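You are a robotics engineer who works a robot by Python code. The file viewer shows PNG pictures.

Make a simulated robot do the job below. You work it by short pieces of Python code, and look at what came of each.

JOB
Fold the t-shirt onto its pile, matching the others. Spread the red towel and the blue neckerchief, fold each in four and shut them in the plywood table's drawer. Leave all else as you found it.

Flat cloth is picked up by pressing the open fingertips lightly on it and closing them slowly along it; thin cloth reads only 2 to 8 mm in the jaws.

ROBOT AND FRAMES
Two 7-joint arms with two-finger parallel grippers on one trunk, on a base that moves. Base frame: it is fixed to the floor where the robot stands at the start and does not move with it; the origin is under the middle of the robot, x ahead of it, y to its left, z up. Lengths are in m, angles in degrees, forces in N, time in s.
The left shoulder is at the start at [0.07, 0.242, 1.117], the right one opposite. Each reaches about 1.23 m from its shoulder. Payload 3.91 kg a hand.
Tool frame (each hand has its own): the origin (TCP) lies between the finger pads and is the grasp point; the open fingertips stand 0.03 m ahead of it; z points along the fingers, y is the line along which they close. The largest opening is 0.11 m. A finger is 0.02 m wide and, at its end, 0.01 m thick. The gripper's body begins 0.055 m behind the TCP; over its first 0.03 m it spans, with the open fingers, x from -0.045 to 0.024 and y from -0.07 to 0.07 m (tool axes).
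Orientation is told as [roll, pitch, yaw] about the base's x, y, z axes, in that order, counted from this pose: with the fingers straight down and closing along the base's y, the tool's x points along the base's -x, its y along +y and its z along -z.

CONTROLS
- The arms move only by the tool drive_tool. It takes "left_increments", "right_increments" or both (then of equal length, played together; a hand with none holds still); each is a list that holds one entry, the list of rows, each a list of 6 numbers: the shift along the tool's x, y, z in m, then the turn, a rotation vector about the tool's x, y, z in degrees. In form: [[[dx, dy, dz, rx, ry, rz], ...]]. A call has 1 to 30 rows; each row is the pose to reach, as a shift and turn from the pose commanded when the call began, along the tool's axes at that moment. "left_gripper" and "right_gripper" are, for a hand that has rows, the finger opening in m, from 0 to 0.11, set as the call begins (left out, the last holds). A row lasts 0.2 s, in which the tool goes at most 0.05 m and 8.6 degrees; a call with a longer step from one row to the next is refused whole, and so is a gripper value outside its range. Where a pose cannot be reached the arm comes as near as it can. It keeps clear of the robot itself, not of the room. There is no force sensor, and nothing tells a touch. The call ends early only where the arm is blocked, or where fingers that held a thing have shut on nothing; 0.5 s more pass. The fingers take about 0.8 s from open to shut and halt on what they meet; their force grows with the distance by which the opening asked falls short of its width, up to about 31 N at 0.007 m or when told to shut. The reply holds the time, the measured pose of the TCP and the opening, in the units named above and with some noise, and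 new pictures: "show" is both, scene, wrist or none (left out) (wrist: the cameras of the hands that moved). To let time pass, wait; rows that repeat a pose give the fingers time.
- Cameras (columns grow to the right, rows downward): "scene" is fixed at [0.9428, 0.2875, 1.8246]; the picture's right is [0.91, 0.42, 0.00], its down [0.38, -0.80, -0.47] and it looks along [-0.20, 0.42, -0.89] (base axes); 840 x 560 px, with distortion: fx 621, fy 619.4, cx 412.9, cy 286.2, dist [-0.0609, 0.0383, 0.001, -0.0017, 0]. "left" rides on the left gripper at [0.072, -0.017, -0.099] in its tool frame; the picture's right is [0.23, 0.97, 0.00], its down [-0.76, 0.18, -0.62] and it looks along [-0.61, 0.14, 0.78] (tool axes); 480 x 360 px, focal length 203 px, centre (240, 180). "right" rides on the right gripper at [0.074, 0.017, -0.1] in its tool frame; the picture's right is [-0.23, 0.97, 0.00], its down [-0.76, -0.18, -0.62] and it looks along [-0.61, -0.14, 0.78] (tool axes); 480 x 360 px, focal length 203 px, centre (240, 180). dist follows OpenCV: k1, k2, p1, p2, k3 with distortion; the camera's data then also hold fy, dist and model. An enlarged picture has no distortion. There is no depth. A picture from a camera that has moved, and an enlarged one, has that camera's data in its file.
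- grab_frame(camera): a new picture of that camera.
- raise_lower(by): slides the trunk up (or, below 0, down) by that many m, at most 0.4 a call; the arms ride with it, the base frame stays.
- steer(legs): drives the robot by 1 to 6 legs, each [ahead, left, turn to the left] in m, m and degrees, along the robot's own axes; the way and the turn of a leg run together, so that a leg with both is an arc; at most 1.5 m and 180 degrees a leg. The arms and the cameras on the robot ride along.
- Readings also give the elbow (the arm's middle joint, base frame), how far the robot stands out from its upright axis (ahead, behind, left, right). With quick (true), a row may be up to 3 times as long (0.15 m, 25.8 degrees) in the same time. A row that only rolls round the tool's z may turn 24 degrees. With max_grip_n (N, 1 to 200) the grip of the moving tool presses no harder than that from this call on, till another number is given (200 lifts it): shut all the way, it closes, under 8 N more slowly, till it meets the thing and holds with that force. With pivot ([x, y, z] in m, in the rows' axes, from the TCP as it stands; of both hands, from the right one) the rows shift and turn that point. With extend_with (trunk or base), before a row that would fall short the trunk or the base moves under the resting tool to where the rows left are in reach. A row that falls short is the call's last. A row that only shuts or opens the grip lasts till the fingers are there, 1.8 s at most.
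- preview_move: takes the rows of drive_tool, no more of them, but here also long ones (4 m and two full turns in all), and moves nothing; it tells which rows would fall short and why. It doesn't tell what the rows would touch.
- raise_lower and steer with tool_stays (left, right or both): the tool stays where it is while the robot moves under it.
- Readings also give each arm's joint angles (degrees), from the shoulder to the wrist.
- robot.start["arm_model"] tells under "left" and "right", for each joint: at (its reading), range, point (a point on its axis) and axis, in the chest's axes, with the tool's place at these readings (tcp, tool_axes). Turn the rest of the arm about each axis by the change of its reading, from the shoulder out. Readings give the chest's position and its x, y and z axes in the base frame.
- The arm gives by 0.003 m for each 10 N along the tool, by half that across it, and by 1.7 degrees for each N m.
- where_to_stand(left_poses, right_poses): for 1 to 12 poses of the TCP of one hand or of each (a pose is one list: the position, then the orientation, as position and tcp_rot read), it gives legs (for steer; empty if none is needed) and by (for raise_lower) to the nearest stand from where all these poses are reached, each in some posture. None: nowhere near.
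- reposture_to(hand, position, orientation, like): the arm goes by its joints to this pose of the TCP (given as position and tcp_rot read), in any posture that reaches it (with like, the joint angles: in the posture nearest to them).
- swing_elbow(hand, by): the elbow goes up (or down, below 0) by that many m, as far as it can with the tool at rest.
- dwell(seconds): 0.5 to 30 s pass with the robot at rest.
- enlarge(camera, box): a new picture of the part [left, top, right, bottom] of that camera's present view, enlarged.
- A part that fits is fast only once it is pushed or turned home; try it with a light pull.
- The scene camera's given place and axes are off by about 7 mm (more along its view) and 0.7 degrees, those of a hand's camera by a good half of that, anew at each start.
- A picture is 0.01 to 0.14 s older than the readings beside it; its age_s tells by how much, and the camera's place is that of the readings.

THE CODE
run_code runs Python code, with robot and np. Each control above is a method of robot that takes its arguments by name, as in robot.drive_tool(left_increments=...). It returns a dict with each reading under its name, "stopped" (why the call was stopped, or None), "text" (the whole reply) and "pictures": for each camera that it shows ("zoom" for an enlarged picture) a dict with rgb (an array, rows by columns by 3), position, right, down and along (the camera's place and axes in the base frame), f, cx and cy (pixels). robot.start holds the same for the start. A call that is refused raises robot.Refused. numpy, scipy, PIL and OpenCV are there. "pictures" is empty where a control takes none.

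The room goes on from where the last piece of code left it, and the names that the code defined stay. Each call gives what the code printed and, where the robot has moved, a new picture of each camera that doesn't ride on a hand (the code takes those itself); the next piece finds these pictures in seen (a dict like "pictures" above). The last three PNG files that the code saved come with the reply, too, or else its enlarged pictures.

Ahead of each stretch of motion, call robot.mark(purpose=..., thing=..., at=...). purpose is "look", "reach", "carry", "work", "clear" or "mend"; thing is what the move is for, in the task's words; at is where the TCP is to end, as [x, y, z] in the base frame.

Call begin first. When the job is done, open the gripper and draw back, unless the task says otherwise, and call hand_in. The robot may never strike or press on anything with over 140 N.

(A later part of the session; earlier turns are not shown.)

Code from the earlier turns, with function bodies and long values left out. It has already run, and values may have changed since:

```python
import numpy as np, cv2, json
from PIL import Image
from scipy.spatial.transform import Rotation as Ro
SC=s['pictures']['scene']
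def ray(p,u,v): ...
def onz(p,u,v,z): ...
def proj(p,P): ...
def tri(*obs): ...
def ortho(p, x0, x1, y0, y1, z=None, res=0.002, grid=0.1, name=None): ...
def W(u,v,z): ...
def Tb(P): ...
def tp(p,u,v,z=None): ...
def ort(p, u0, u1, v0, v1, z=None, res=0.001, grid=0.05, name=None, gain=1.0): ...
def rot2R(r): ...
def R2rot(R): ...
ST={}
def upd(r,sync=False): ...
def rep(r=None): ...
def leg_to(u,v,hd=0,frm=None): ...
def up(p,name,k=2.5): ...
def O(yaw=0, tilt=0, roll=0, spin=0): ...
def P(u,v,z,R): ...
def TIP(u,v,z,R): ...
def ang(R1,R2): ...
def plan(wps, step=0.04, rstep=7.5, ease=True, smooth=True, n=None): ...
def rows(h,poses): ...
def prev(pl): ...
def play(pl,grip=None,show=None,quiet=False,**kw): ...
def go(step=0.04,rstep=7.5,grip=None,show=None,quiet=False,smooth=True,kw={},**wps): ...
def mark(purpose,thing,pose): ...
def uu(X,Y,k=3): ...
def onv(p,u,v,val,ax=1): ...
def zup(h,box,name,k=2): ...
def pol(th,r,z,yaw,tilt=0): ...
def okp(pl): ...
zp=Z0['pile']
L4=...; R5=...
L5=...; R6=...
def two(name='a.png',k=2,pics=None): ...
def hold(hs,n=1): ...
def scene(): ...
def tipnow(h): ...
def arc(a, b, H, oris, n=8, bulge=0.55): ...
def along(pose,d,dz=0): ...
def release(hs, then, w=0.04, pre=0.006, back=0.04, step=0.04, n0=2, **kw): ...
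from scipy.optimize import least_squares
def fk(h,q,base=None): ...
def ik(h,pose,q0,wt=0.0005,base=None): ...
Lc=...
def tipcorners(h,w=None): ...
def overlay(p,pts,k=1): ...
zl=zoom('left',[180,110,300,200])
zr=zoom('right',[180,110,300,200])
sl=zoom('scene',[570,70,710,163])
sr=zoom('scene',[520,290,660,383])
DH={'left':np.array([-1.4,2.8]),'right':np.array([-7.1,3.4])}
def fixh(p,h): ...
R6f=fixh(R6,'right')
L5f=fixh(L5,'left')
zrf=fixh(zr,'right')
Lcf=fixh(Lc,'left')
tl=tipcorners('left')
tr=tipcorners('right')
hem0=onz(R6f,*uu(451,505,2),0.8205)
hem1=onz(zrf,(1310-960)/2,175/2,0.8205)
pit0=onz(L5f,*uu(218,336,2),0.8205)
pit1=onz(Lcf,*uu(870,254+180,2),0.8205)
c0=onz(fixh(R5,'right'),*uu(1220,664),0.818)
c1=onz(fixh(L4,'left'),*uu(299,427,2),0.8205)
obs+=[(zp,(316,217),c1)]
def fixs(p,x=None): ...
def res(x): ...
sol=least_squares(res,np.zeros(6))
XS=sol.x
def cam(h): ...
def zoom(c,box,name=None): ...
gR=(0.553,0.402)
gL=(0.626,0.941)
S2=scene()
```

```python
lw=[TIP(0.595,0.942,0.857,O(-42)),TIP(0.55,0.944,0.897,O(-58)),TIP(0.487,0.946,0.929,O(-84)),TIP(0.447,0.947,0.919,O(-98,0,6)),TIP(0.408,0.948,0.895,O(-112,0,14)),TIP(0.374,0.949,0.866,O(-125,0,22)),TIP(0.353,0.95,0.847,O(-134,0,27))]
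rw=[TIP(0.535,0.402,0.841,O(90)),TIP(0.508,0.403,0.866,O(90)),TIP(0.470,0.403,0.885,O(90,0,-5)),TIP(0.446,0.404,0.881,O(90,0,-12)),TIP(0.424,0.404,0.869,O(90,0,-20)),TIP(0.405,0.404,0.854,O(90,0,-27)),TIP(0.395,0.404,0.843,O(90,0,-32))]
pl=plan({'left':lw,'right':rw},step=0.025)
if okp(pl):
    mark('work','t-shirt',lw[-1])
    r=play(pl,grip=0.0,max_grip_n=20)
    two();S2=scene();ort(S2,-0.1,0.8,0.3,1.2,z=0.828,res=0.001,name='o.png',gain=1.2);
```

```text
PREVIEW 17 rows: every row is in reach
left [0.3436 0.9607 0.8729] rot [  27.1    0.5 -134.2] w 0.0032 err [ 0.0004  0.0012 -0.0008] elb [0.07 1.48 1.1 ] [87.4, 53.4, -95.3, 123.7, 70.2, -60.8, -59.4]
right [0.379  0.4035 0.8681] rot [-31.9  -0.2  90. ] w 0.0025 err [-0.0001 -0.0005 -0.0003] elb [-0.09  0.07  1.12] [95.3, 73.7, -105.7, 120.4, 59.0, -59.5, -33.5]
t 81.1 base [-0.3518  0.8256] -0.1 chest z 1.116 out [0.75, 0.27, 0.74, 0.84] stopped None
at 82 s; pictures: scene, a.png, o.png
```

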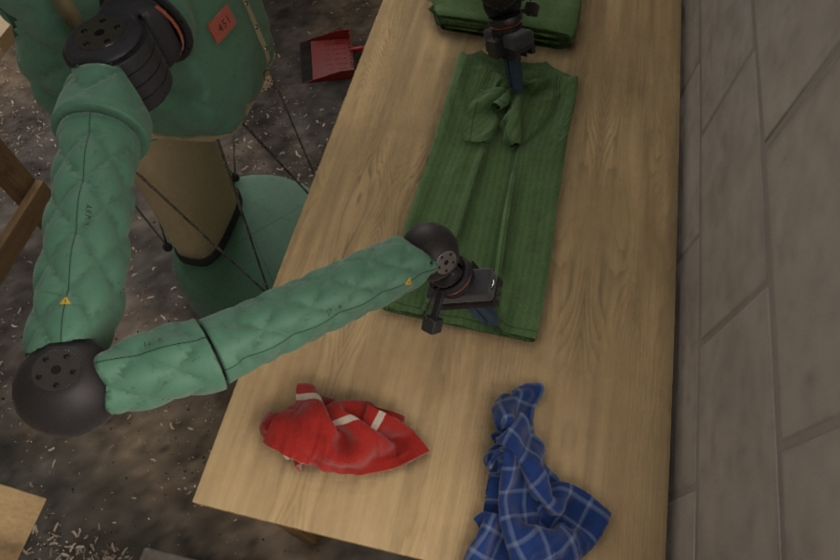

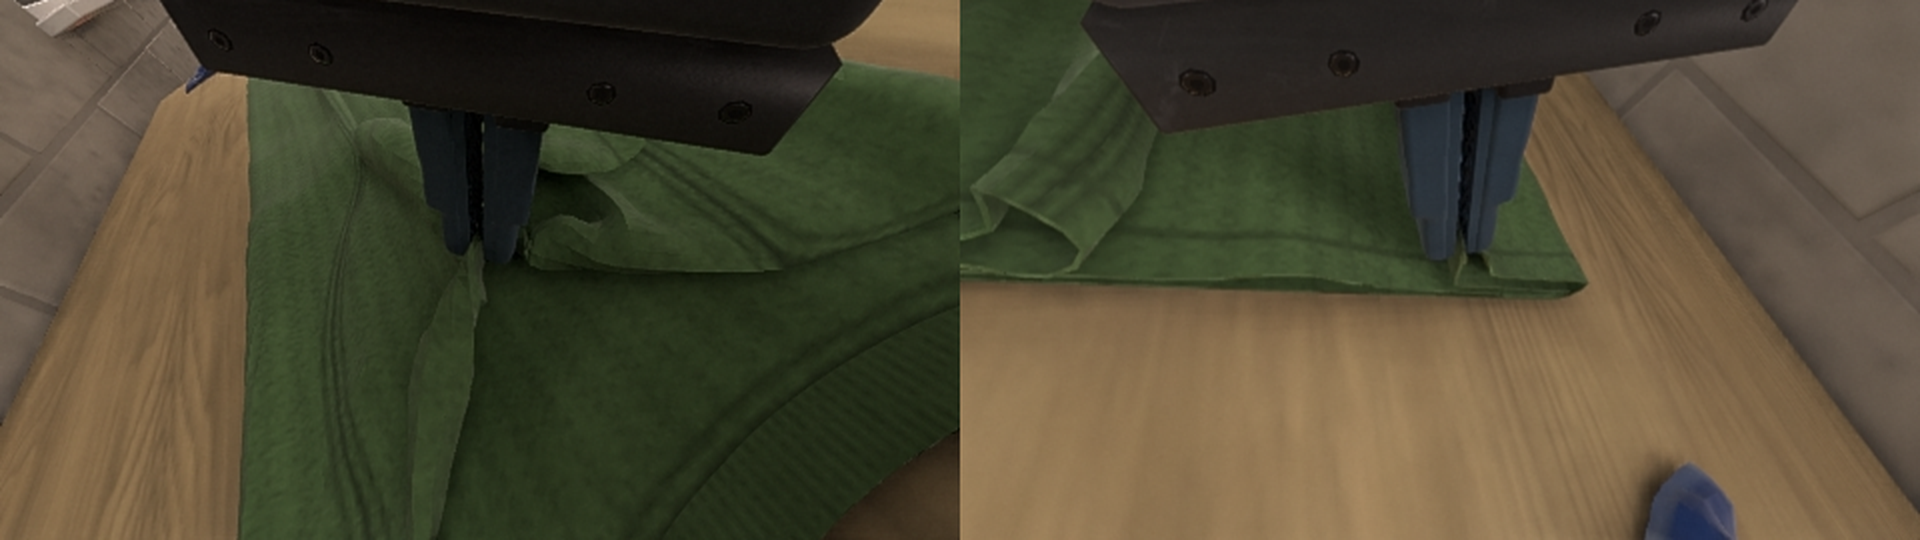

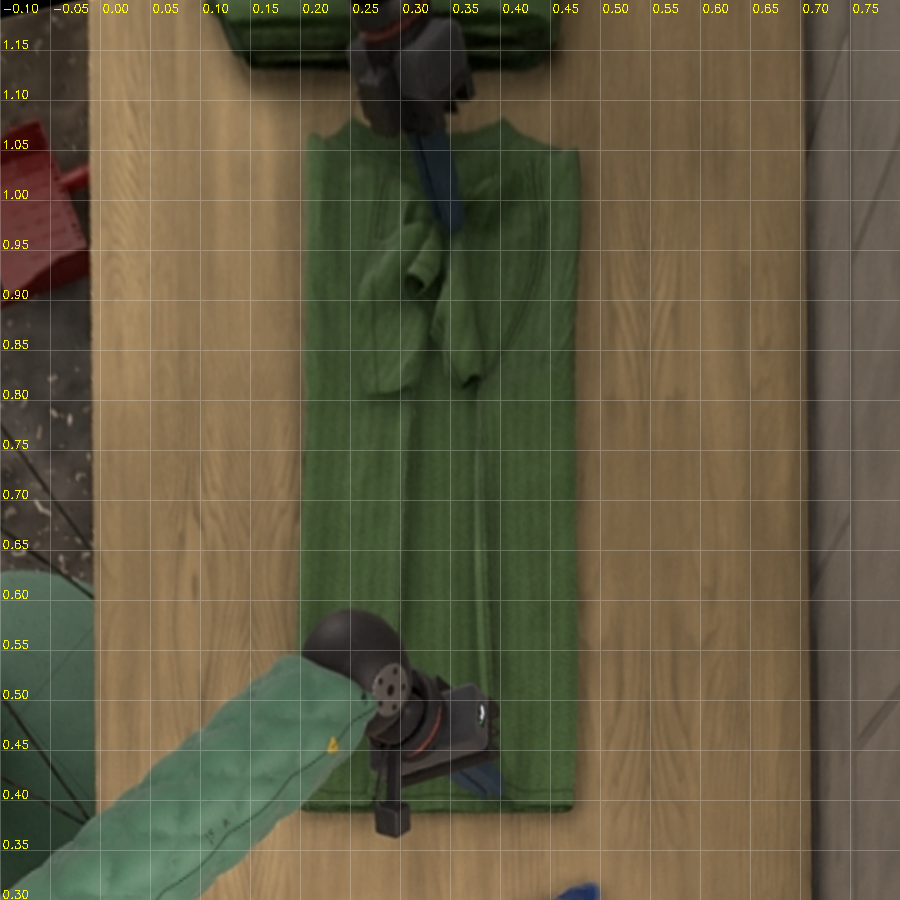

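```python
mark('work','t-shirt',TIP(0.382,0.404,0.843,O(90,0,-32)))
r=go(right=[TIP(0.382,0.404,0.843,O(90,0,-32))],quiet=True)
th={'right':[P(0.40,0.385,0.925,O(50,0,0)),P(0.445,0.40,0.90,O(12,0,3)),P(0.449,0.404,0.875,O(0,0,3))],
    'left':[P(0.28,0.85,0.96,O(-85,0,5)),P(0.22,0.50,0.93,O(-20,0,3)),P(0.213,0.404,0.875,O(0,0,3))]}
mark('reach','t-shirt',th['left'][-1])
r=release(['left','right'],th,w=0.05)
Lc,Rc=two();S2=scene();ort(S2,-0.1,0.8,0.3,1.2,z=0.828,res=0.001,name='o.png',gain=1.2);
a=ort(Lc,0.1,0.35,0.3,0.55,z=0.826,res=0.0005,grid=0.02);b=ort(Rc,0.33,0.58,0.3,0.55,z=0.826,res=0.0005,grid=0.02)
Image.fromarray(np.hstack([a,b])).save('c.png')
```

```text
PREVIEW 23 rows: every row is in reach
left [0.2127 0.4054 0.8706] rot [ 3.2 -0.2  0.2] w 0.0503 err [-0.0003  0.0014 -0.0044] elb [0.24 0.9  1.12] [90.6, -14.1, -95.7, 84.3, 90.8, -87.2, 98.5]
right [0.4488 0.4036 0.8746] rot [3.2 0.  0.2] w 0.05 err [-0.0002 -0.0004 -0.0004] elb [0.02 0.13 1.14] [97.1, 59.9, -104.1, 97.6, 94.5, -79.6, 36.6]
t 87.9 base [-0.3518  0.8256] -0.1 chest z 1.116 out [0.86, 0.27, 0.32, 0.79] stopped None
at 88 s; pictures: scene, a.png, o.png, c.png
```

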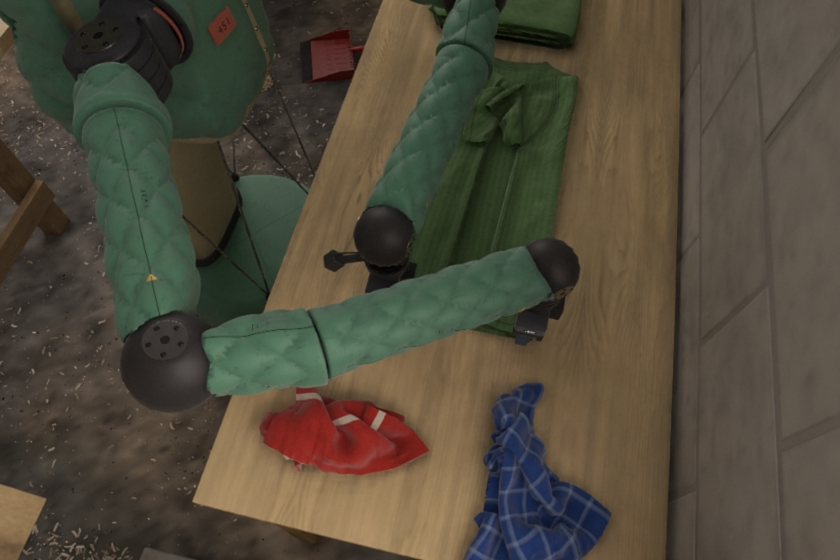

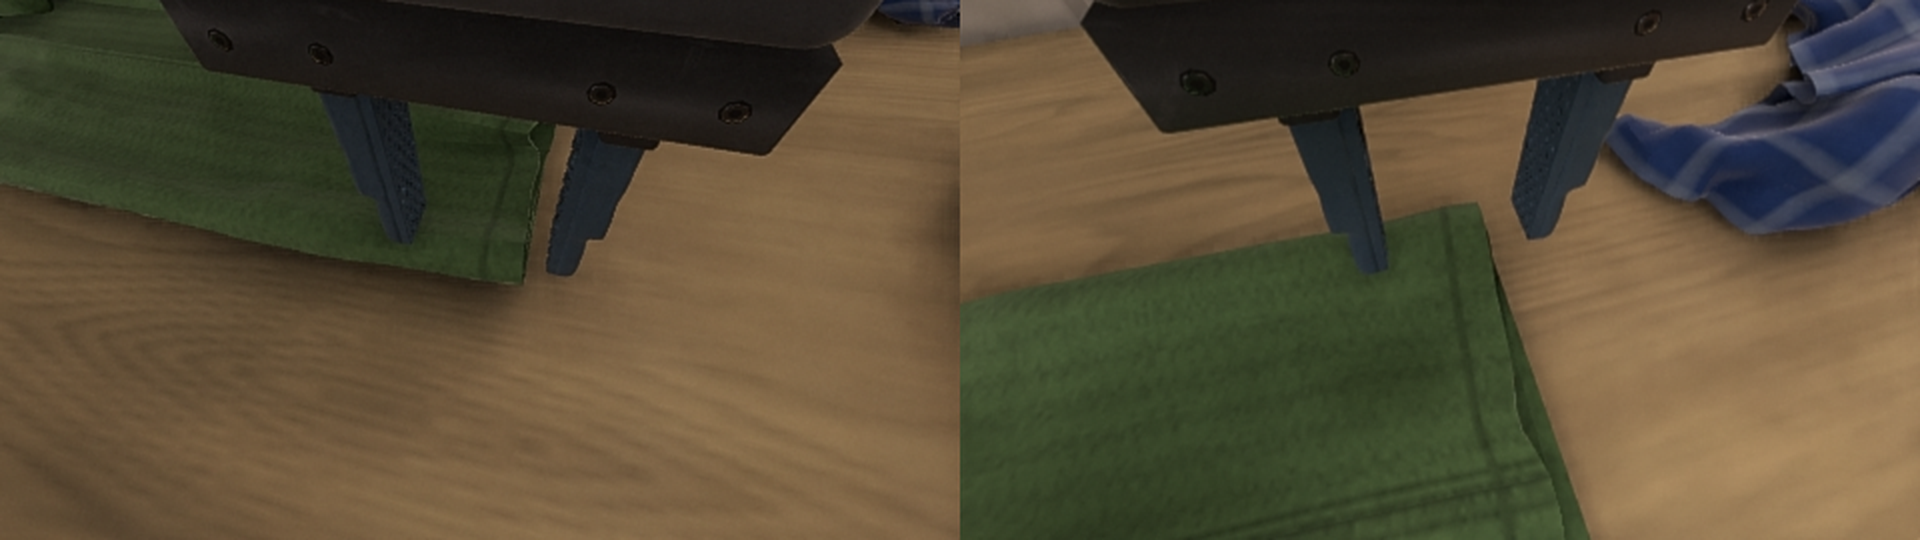

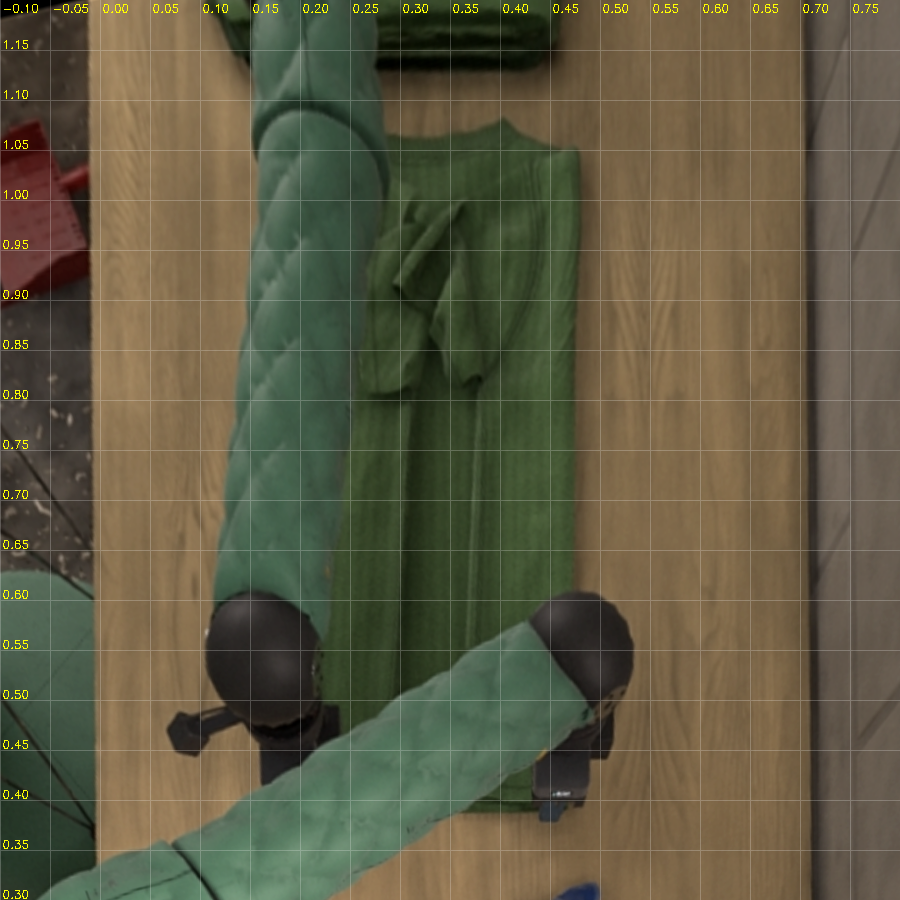

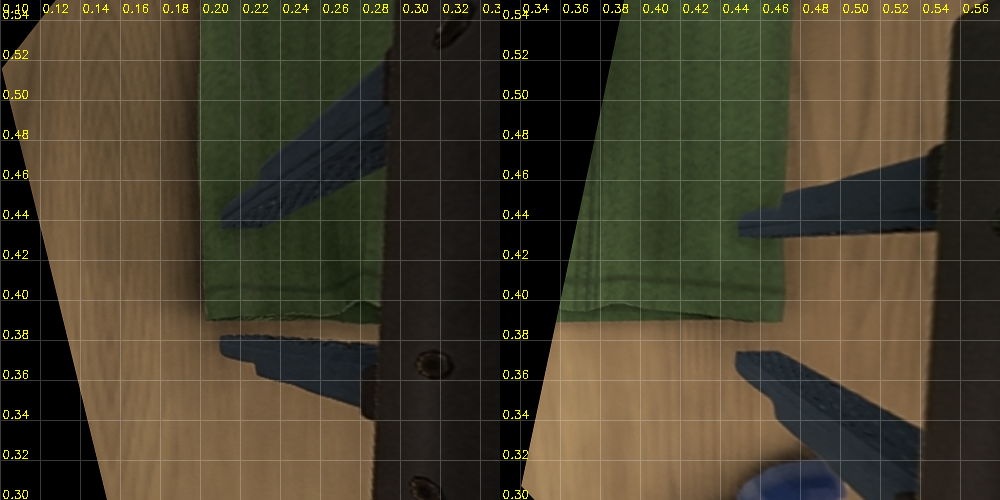

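```python
mark('work','t-shirt',P(0.451,0.405,0.849,O(0,0,3)))
r=go(step=0.012,left=[P(0.217,0.405,0.849,O(0,0,3))],right=[P(0.451,0.405,0.849,O(0,0,3))])
r=play(hold(['left','right']),grip=0.0,max_grip_n=7.5)
two();S2=scene();ort(S2,-0.1,0.8,0.3,1.2,z=0.828,res=0.001,name='o.png',gain=1.2);
def zz(name='b.png',box=[180,70,300,160]):
    a=zoom('left',box);b=zoom('right',box);im=np.hstack([np.rot90(a['rgb'],2),np.rot90(b['rgb'],2)])
    Image.fromarray(np.clip(im*1.4,0,255).astype(np.uint8)).resize((1440,540),Image.LANCZOS).save(name);return a,b
zz();
```

```text
left [0.2162 0.4064 0.8514] rot [ 3.2 -0.2  0.2] w 0.0503 err [-0.0008  0.0014  0.0024] elb [0.24 0.9  1.1 ] [89.2, -14.1, -96.7, 83.5, 89.6, -86.5, 97.9]
right [0.4502 0.4046 0.8513] rot [ 3.3 -0.1  0.2] w 0.05 err [-0.0008 -0.0004  0.0023] elb [0.03 0.13 1.14] [95.1, 59.5, -104.1, 96.9, 93.6, -77.8, 36.3]
t 89.0 base [-0.3518  0.8256] -0.1 chest z 1.1165 out [0.86, 0.27, 0.32, 0.78] stopped None
left [0.2179 0.4067 0.852 ] rot [ 3.9 -0.6  0.3] w 0.0148 err [0.0009 0.0017 0.003 ] elb [0.24 0.89 1.11] [89.3, -14.5, -96.8, 83.0, 89.6, -87.2, 97.8]
right [0.4507 0.4057 0.8521] rot [ 3.3 -0.1  0. ] w 0.0092 err [-0.0003  0.0007  0.0031] elb [0.03 0.13 1.13] [94.9, 59.4, -103.8, 96.8, 93.6, -78.0, 36.6]
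t 93.3 base [-0.3518  0.8256] -0.1 chest z 1.1161 out [0.86, 0.27, 0.32, 0.78] stopped None
at 93 s; pictures: scene, a.png, o.png, b.png
```

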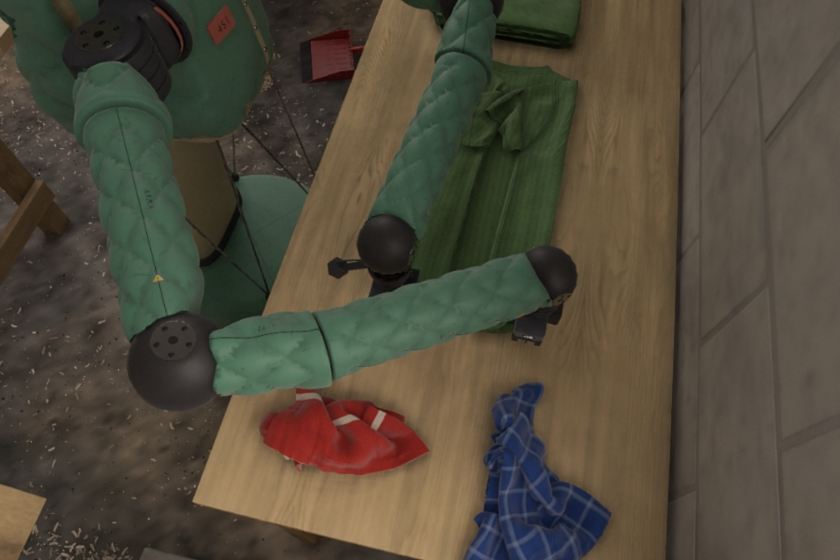

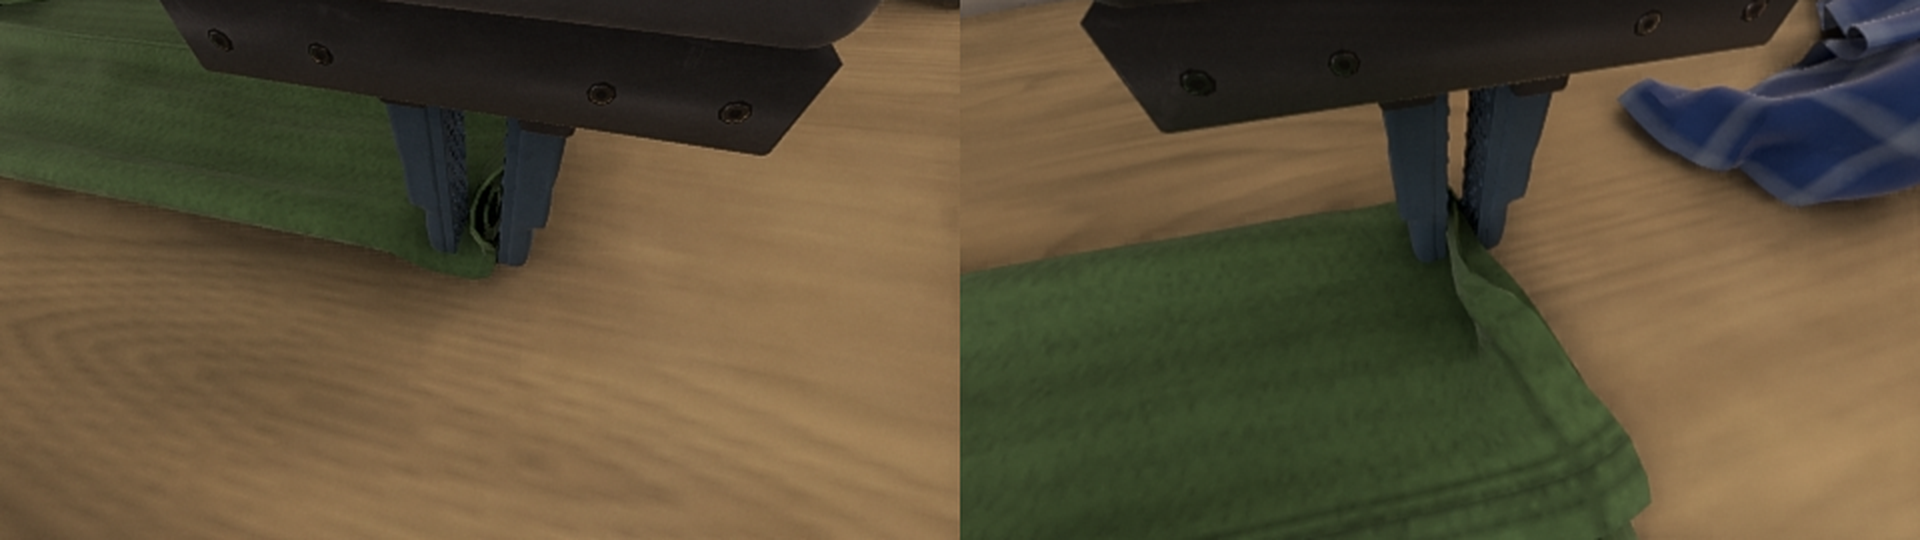

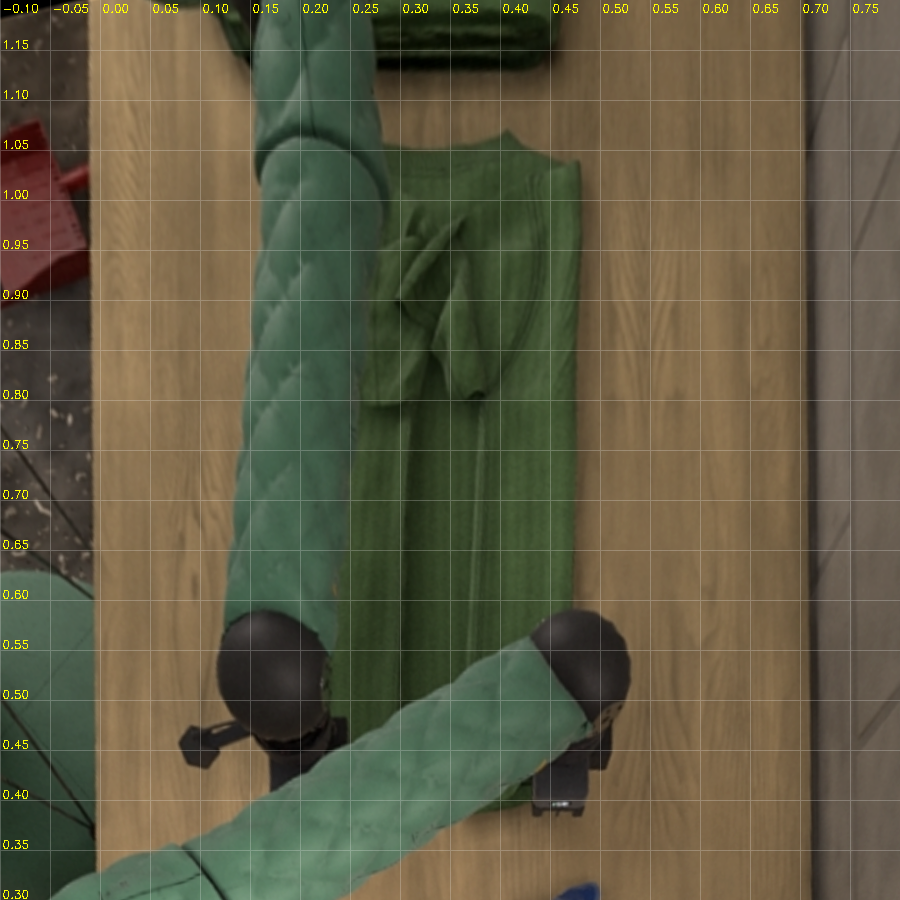

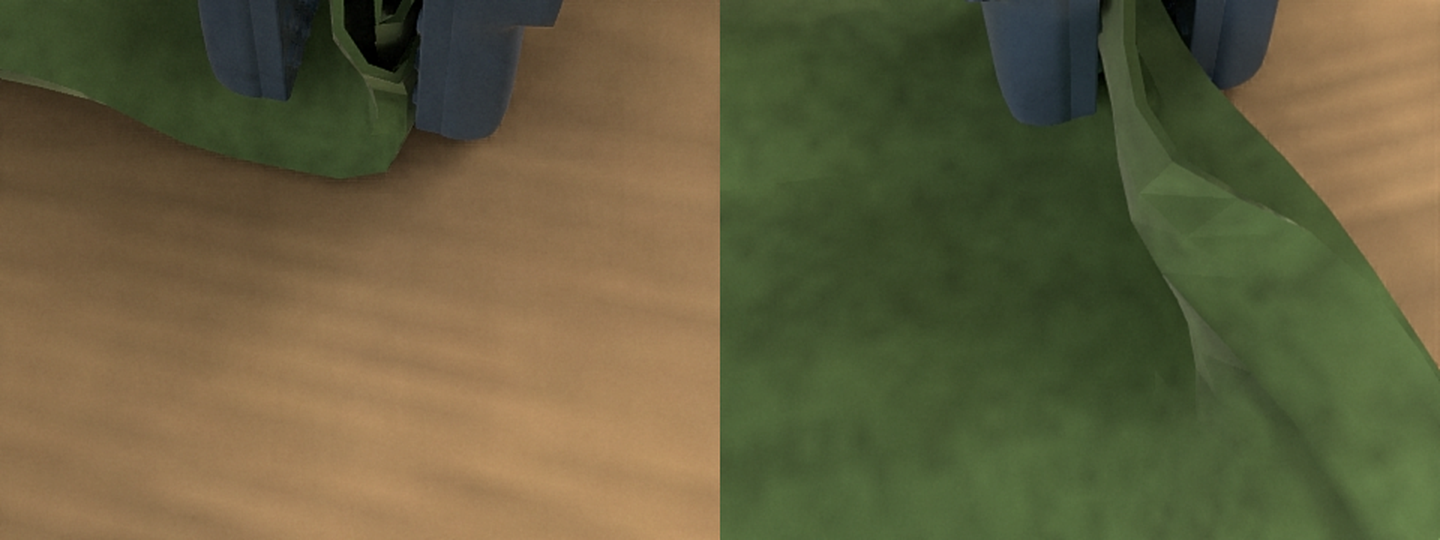

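```python
mark('work','t-shirt',TIP(0.461,1.0,0.862,O(0,0,-35)))
r=play(hold(['left','right']),grip=0.0,max_grip_n=25)
prof=[(0.45,0.045,2),(0.55,0.15,0),(0.65,0.245,0),(0.715,0.272,-3),(0.79,0.24,-10),(0.88,0.16,-20),(0.955,0.088,-30),(0.995,0.045,-35)]
lw=[TIP(0.216+0.010*(v-0.41)/0.59,v,0.82+z,O(0,0,ro)) for v,z,ro in prof]
rw=[TIP(0.452+0.010*(v-0.41)/0.59,v,0.82+z,O(0,0,ro)) for v,z,ro in prof]
pl=plan({'left':lw,'right':rw},step=0.032)
if ST['left_gripper_width']<0.011 and okp(pl):
    r=play(pl)
    two();S2=scene();ort(S2,-0.1,0.8,0.3,1.2,z=0.84,res=0.001,name='o.png',gain=1.2);
```

```text
left [0.218  0.4067 0.8524] rot [ 3.7 -0.6  0.2] w 0.0057 err [0.001  0.0017 0.0034] elb [0.24 0.9  1.11] [89.2, -14.4, -96.7, 83.1, 89.5, -87.1, 97.7]
right [0.4507 0.4046 0.8521] rot [ 3.3 -0.1  0. ] w 0.0048 err [-0.0003 -0.0004  0.0031] elb [0.03 0.13 1.13] [94.9, 59.5, -103.8, 96.7, 93.5, -78.0, 36.4]
t 94.3 base [-0.3518  0.8256] -0.1 chest z 1.1161 out [0.86, 0.27, 0.32, 0.78] stopped None
PREVIEW 26 rows: every row is in reach
left [0.2266 1.0141 0.8885] rot [-34.6  -0.3   0.3] w 0.0042 err [ 0.0007  0.0019 -0.0011] elb [-0.04  1.55  1.04] [70.1, 66.4, -76.0, 130.8, 97.2, -61.1, 59.3]
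right [0.4611 1.0124 0.8901] rot [-34.8  -0.1  -0. ] w 0.0043 err [-0.0009  0.0002  0.0005] elb [0.25 0.68 1.19] [99.4, -6.8, -111.9, 67.2, 95.8, -105.3, 69.8]
t 101.1 base [-0.3518  0.8256] 0.0 chest z 1.1174 out [0.87, 0.27, 0.81, 0.31] stopped None
at 101 s; pictures: scene, a.png, o.png
```

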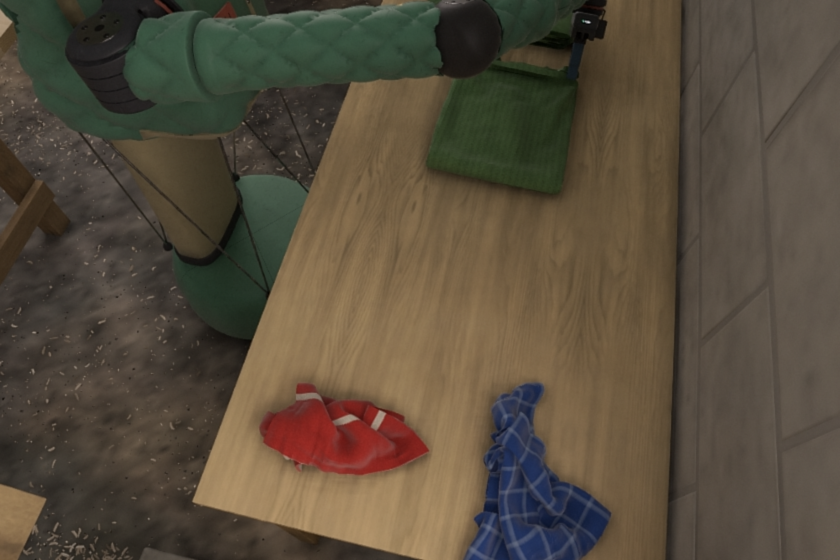

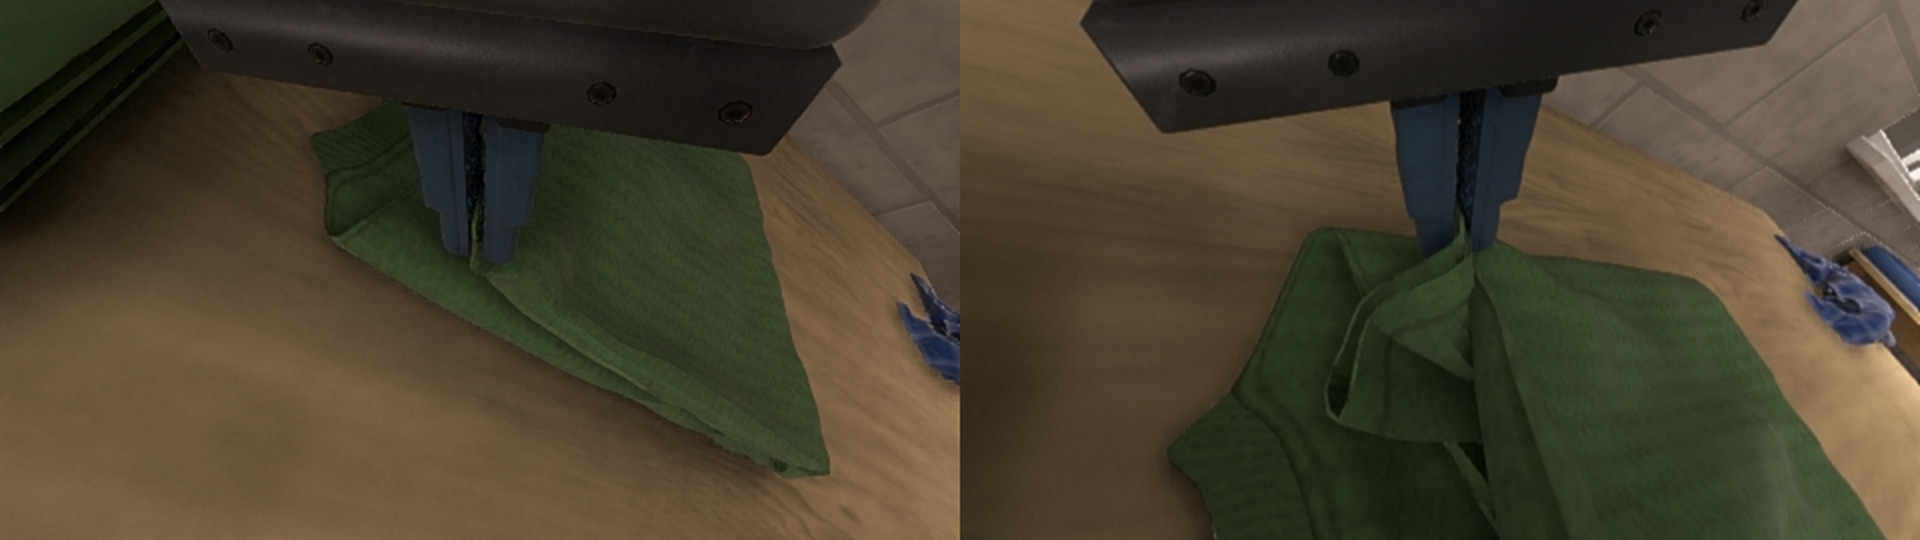

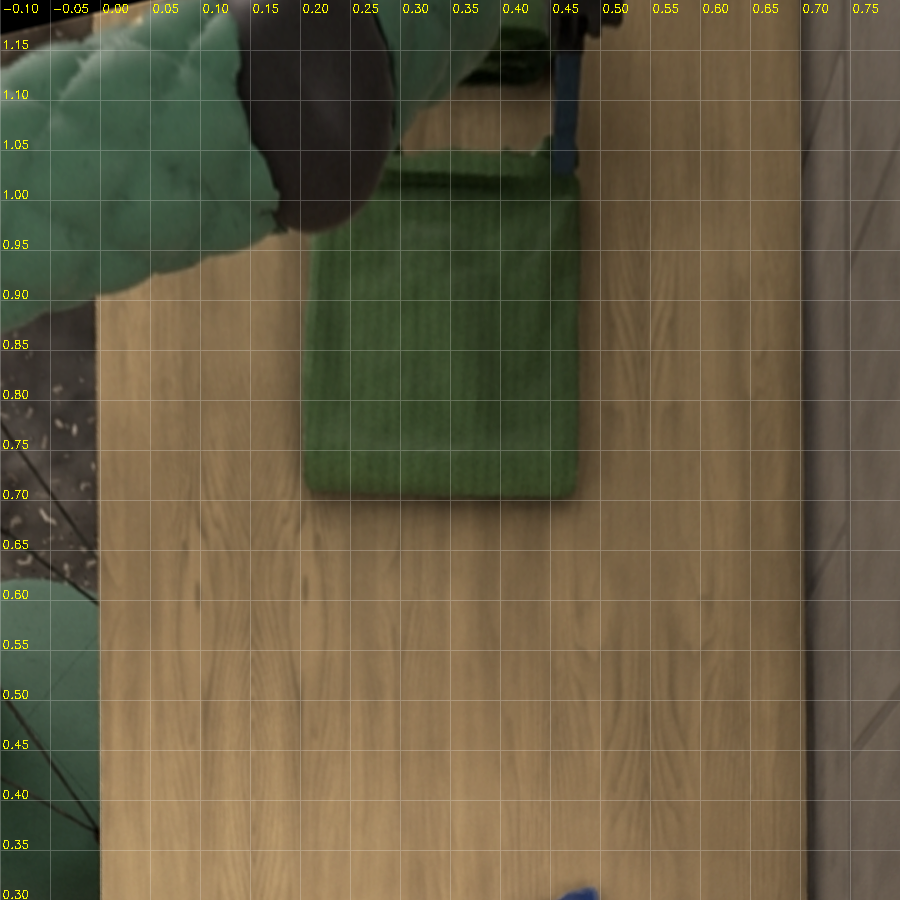

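```python
rep()
Lc,Rc=two()
a=ort(Lc,0.1,0.35,0.9,1.15,z=0.828,res=0.0005,grid=0.02,gain=1.5);b=ort(Rc,0.33,0.58,0.9,1.15,z=0.828,res=0.0005,grid=0.02,gain=1.5)
Image.fromarray(np.hstack([a,b])).save('c.png')
z1=zoom('scene',[410,20,650,200],'b.png')
```

```text
left [0.2266 1.0141 0.8885] rot [-34.6  -0.3   0.3] w 0.0042 err [ 0.0007  0.0019 -0.0011] elb [-0.04  1.55  1.04] [70.1, 66.4, -76.0, 130.8, 97.2, -61.1, 59.3]
right [0.4611 1.0124 0.8901] rot [-34.8  -0.1  -0. ] w 0.0043 err [-0.0009  0.0002  0.0005] elb [0.25 0.68 1.19] [99.4, -6.8, -111.9, 67.2, 95.8, -105.3, 69.8]
t 101.1 base [-0.3518  0.8256] 0.0 chest z 1.1174 out [0.87, 0.27, 0.81, 0.31] stopped None
at 101 s; pictures: a.png, c.png, b.png
```

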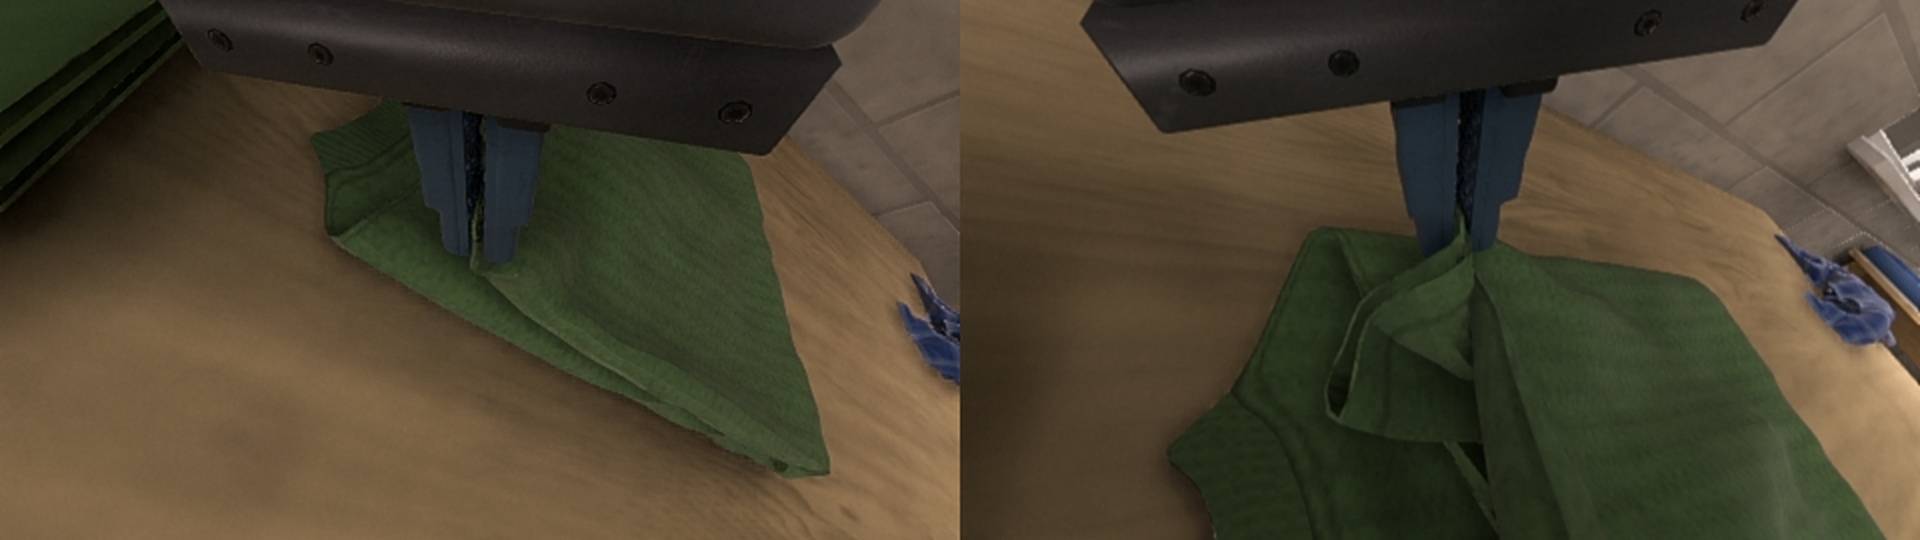

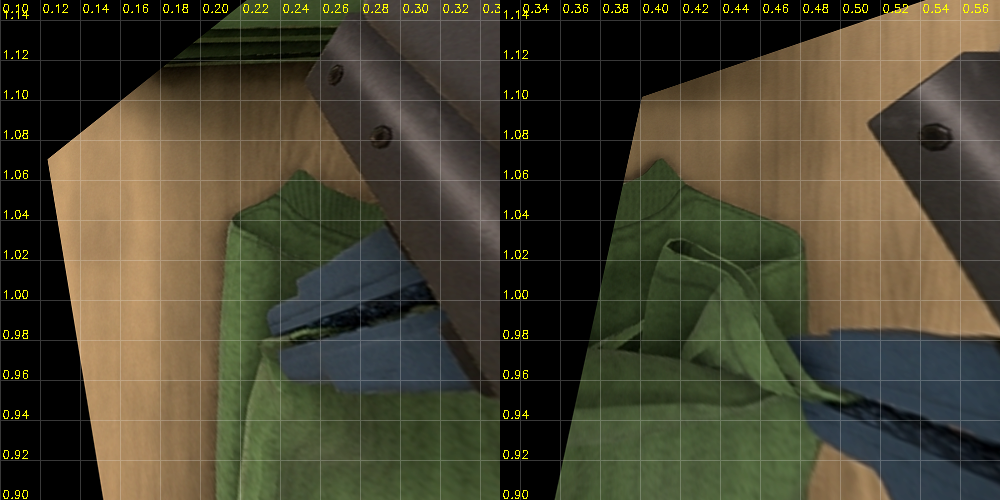

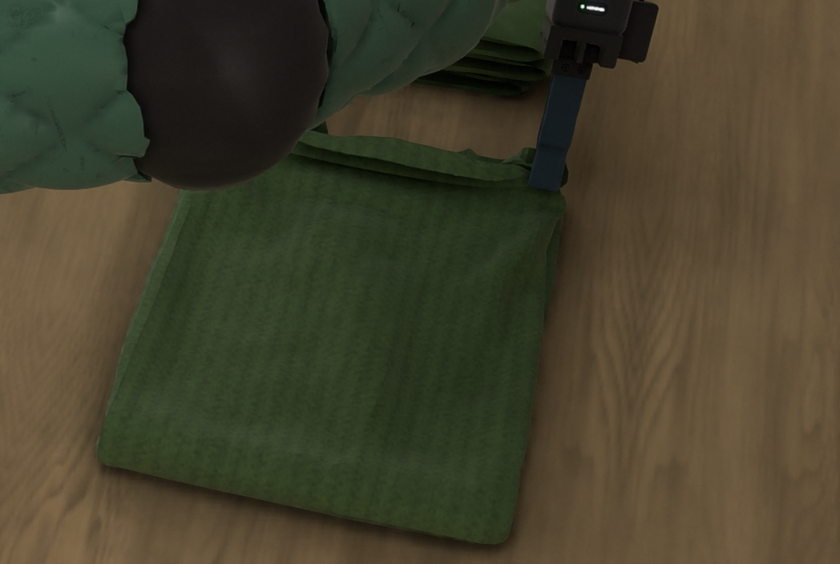

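```python
mark('work','t-shirt',TIP(0.462,1.004,0.852,O(0,0,-35)))
r=go(step=0.02,left=[TIP(0.226,1.007,0.852,O(0,0,-35))],right=[TIP(0.462,1.004,0.852,O(0,0,-35))],quiet=True)
th={'left':[TIP(0.229,1.03,0.882,O(0,0,-6))],'right':[TIP(0.463,1.024,0.882,O(0,0,-6))]}
mark('reach','t-shirt',th['right'][-1])
r=release(['left','right'],th,w=0.065,pre=0.010,back=0.03)
Lc,Rc=two()
a=ort(Lc,0.1,0.35,0.9,1.15,z=0.832,res=0.0005,grid=0.02,gain=1.5);b=ort(Rc,0.33,0.58,0.9,1.15,z=0.832,res=0.0005,grid=0.02,gain=1.5)
Image.fromarray(np.hstack([a,b])).save('c.png')
z1=zoom('scene',[410,20,650,200],'b.png')
```

```text
PREVIEW 8 rows: every row is in reach
left [0.2292 1.0336 0.9101] rot [-6.1 -0.2 -0.2] w 0.0645 err [ 0.0002  0.0005 -0.0017] elb [0.03 1.51 1.07] [80.4, 59.2, -80.6, 131.4, 88.3, -88.3, 71.5]
right [0.4621 1.0267 0.9128] rot [-5.9  0.   0. ] w 0.0647 err [-0.0009 -0.0004  0.001 ] elb [0.26 0.58 1.18] [97.3, 3.3, -101.1, 76.3, 97.4, -86.6, 71.8]
t 105.4 base [-0.3518  0.8256] -0.1 chest z 1.1171 out [0.86, 0.27, 0.78, 0.32] stopped None
at 105 s; pictures: scene, a.png, c.png, b.png
```

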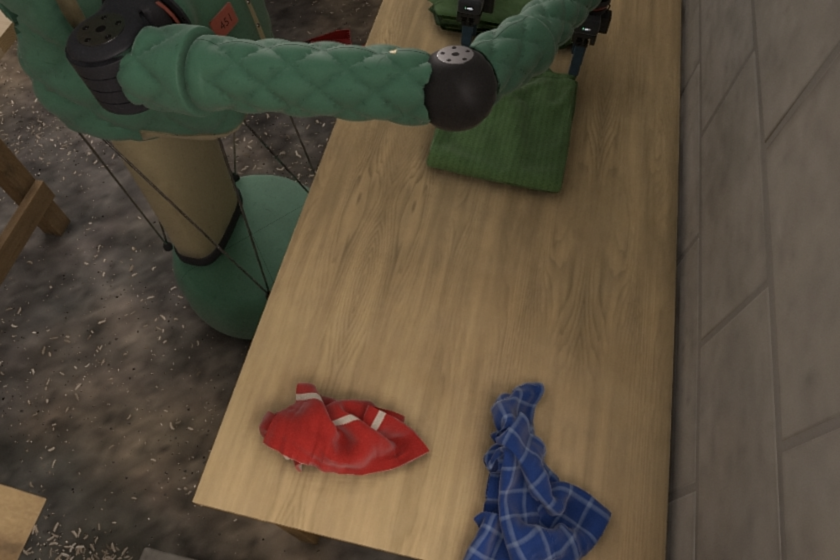

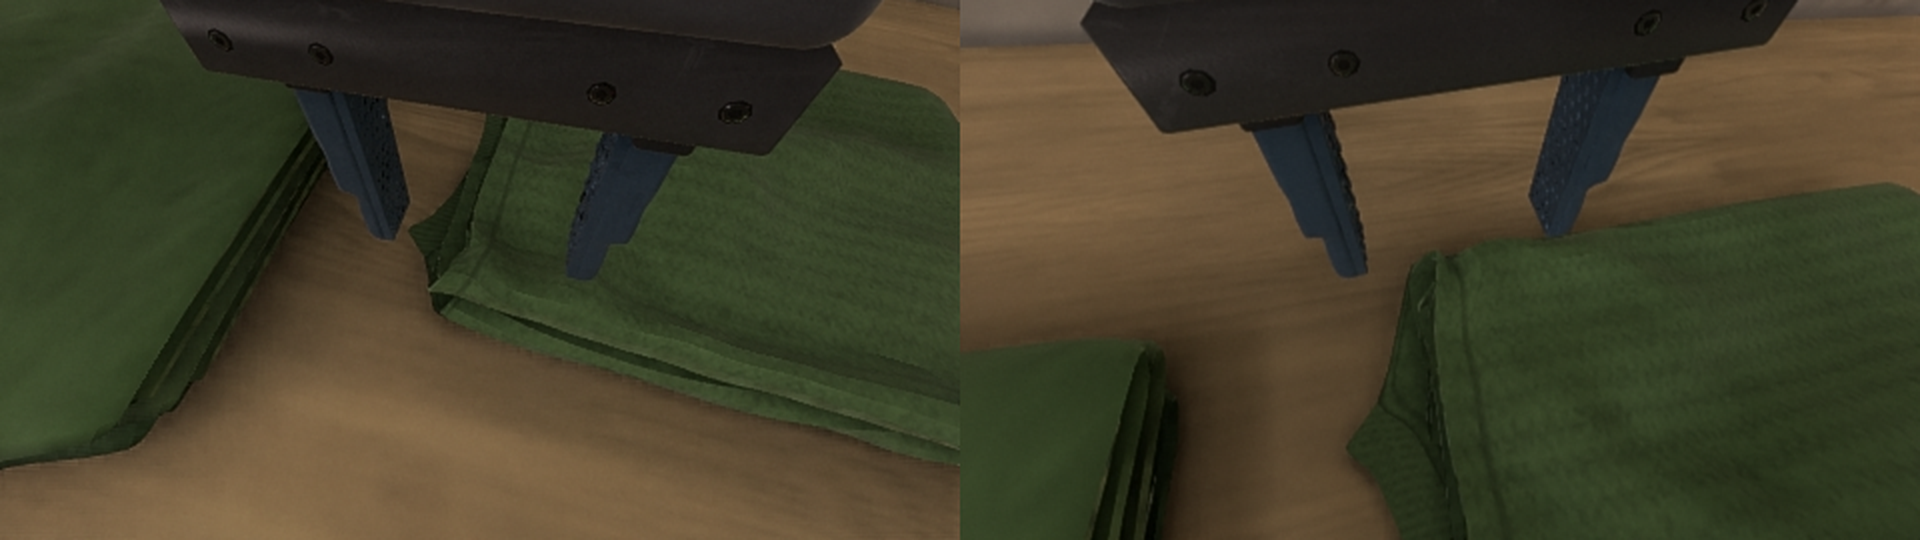

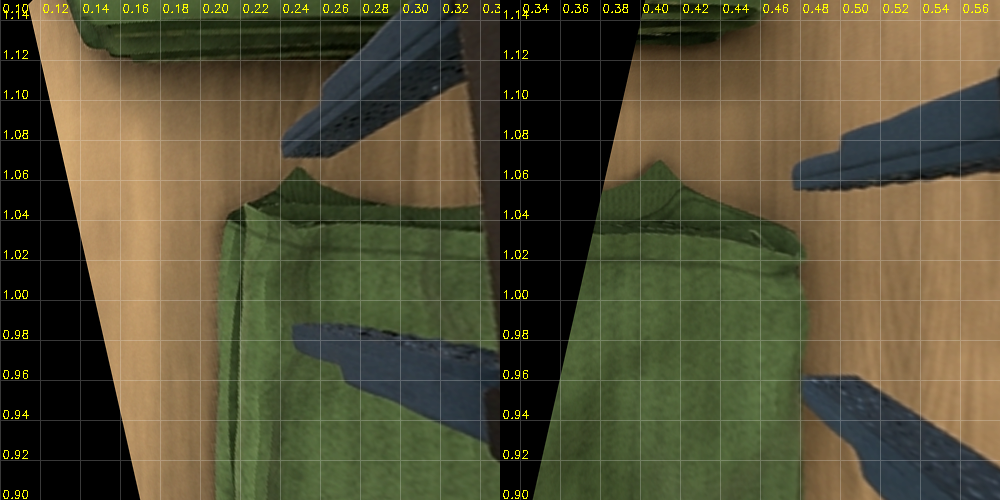

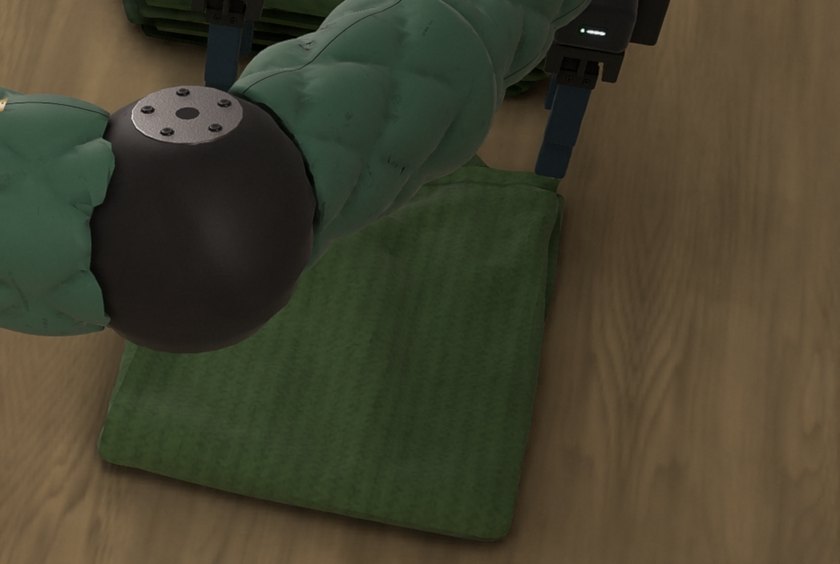

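```python
gl=TIP(0.229,1.026,0.8215,O(0,0,-6));gr=TIP(0.461,1.019,0.8215,O(0,0,-6))
mark('reach','t-shirt',gr)
r=go(step=0.02,left=[gl],right=[gr])
mark('work','t-shirt',gr)
r=play(hold(['left','right']),grip=0.0,max_grip_n=7.5)
r=play(hold(['left','right']),grip=0.0,max_grip_n=28)
two();zz(box=[170,70,310,175]);z1=zoom('scene',[410,20,650,200],'c.png')
```

```text
left [0.2291 1.03   0.8539] rot [-6.  -0.3 -0.1] w 0.0645 err [0.0001 0.0009 0.0026] elb [0.03 1.51 1.05] [76.9, 58.7, -84.1, 130.6, 82.6, -84.6, 71.3]
right [0.4595 1.0215 0.8541] rot [-6.  -0.1  0. ] w 0.0647 err [-0.0015 -0.0007  0.0028] elb [0.26 0.58 1.15] [94.1, 3.4, -103.4, 76.4, 94.9, -83.6, 72.2]
t 106.8 base [-0.3518  0.8256] -0.1 chest z 1.1176 out [0.86, 0.27, 0.77, 0.32] stopped None
left [0.2296 1.0284 0.8548] rot [-6.2 -0.5 -0.3] w 0.0266 err [ 0.0006 -0.0007  0.0035] elb [0.03 1.51 1.05] [76.8, 58.6, -83.8, 130.5, 82.5, -84.6, 71.1]
right [0.4607 1.0218 0.8551] rot [-6.1  0.   0.1] w 0.0151 err [-0.0003 -0.0003  0.0038] elb [0.26 0.59 1.15] [93.9, 3.2, -103.1, 75.9, 94.7, -84.1, 71.9]
t 111.9 base [-0.3518  0.8256] -0.1 chest z 1.1172 out [0.86, 0.27, 0.77, 0.32] stopped None
left [0.2296 1.0289 0.856 ] rot [-6.1 -0.6  0. ] w 0.0099 err [ 0.0006 -0.0002  0.0047] elb [0.03 1.51 1.05] [76.8, 58.7, -83.6, 130.6, 82.5, -84.7, 71.3]
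right [0.4608 1.022  0.8556] rot [-6.1 -0.1  0. ] w 0.0074 err [-0.0002 -0.0001  0.0043] elb [0.26 0.59 1.15] [93.9, 3.2, -103.0, 75.9, 94.6, -84.1, 71.9]
t 114.0 base [-0.3518  0.8256] -0.1 chest z 1.1172 out [0.86, 0.27, 0.77, 0.32] stopped None
at 115 s; pictures: scene, a.png, b.png, c.png
```

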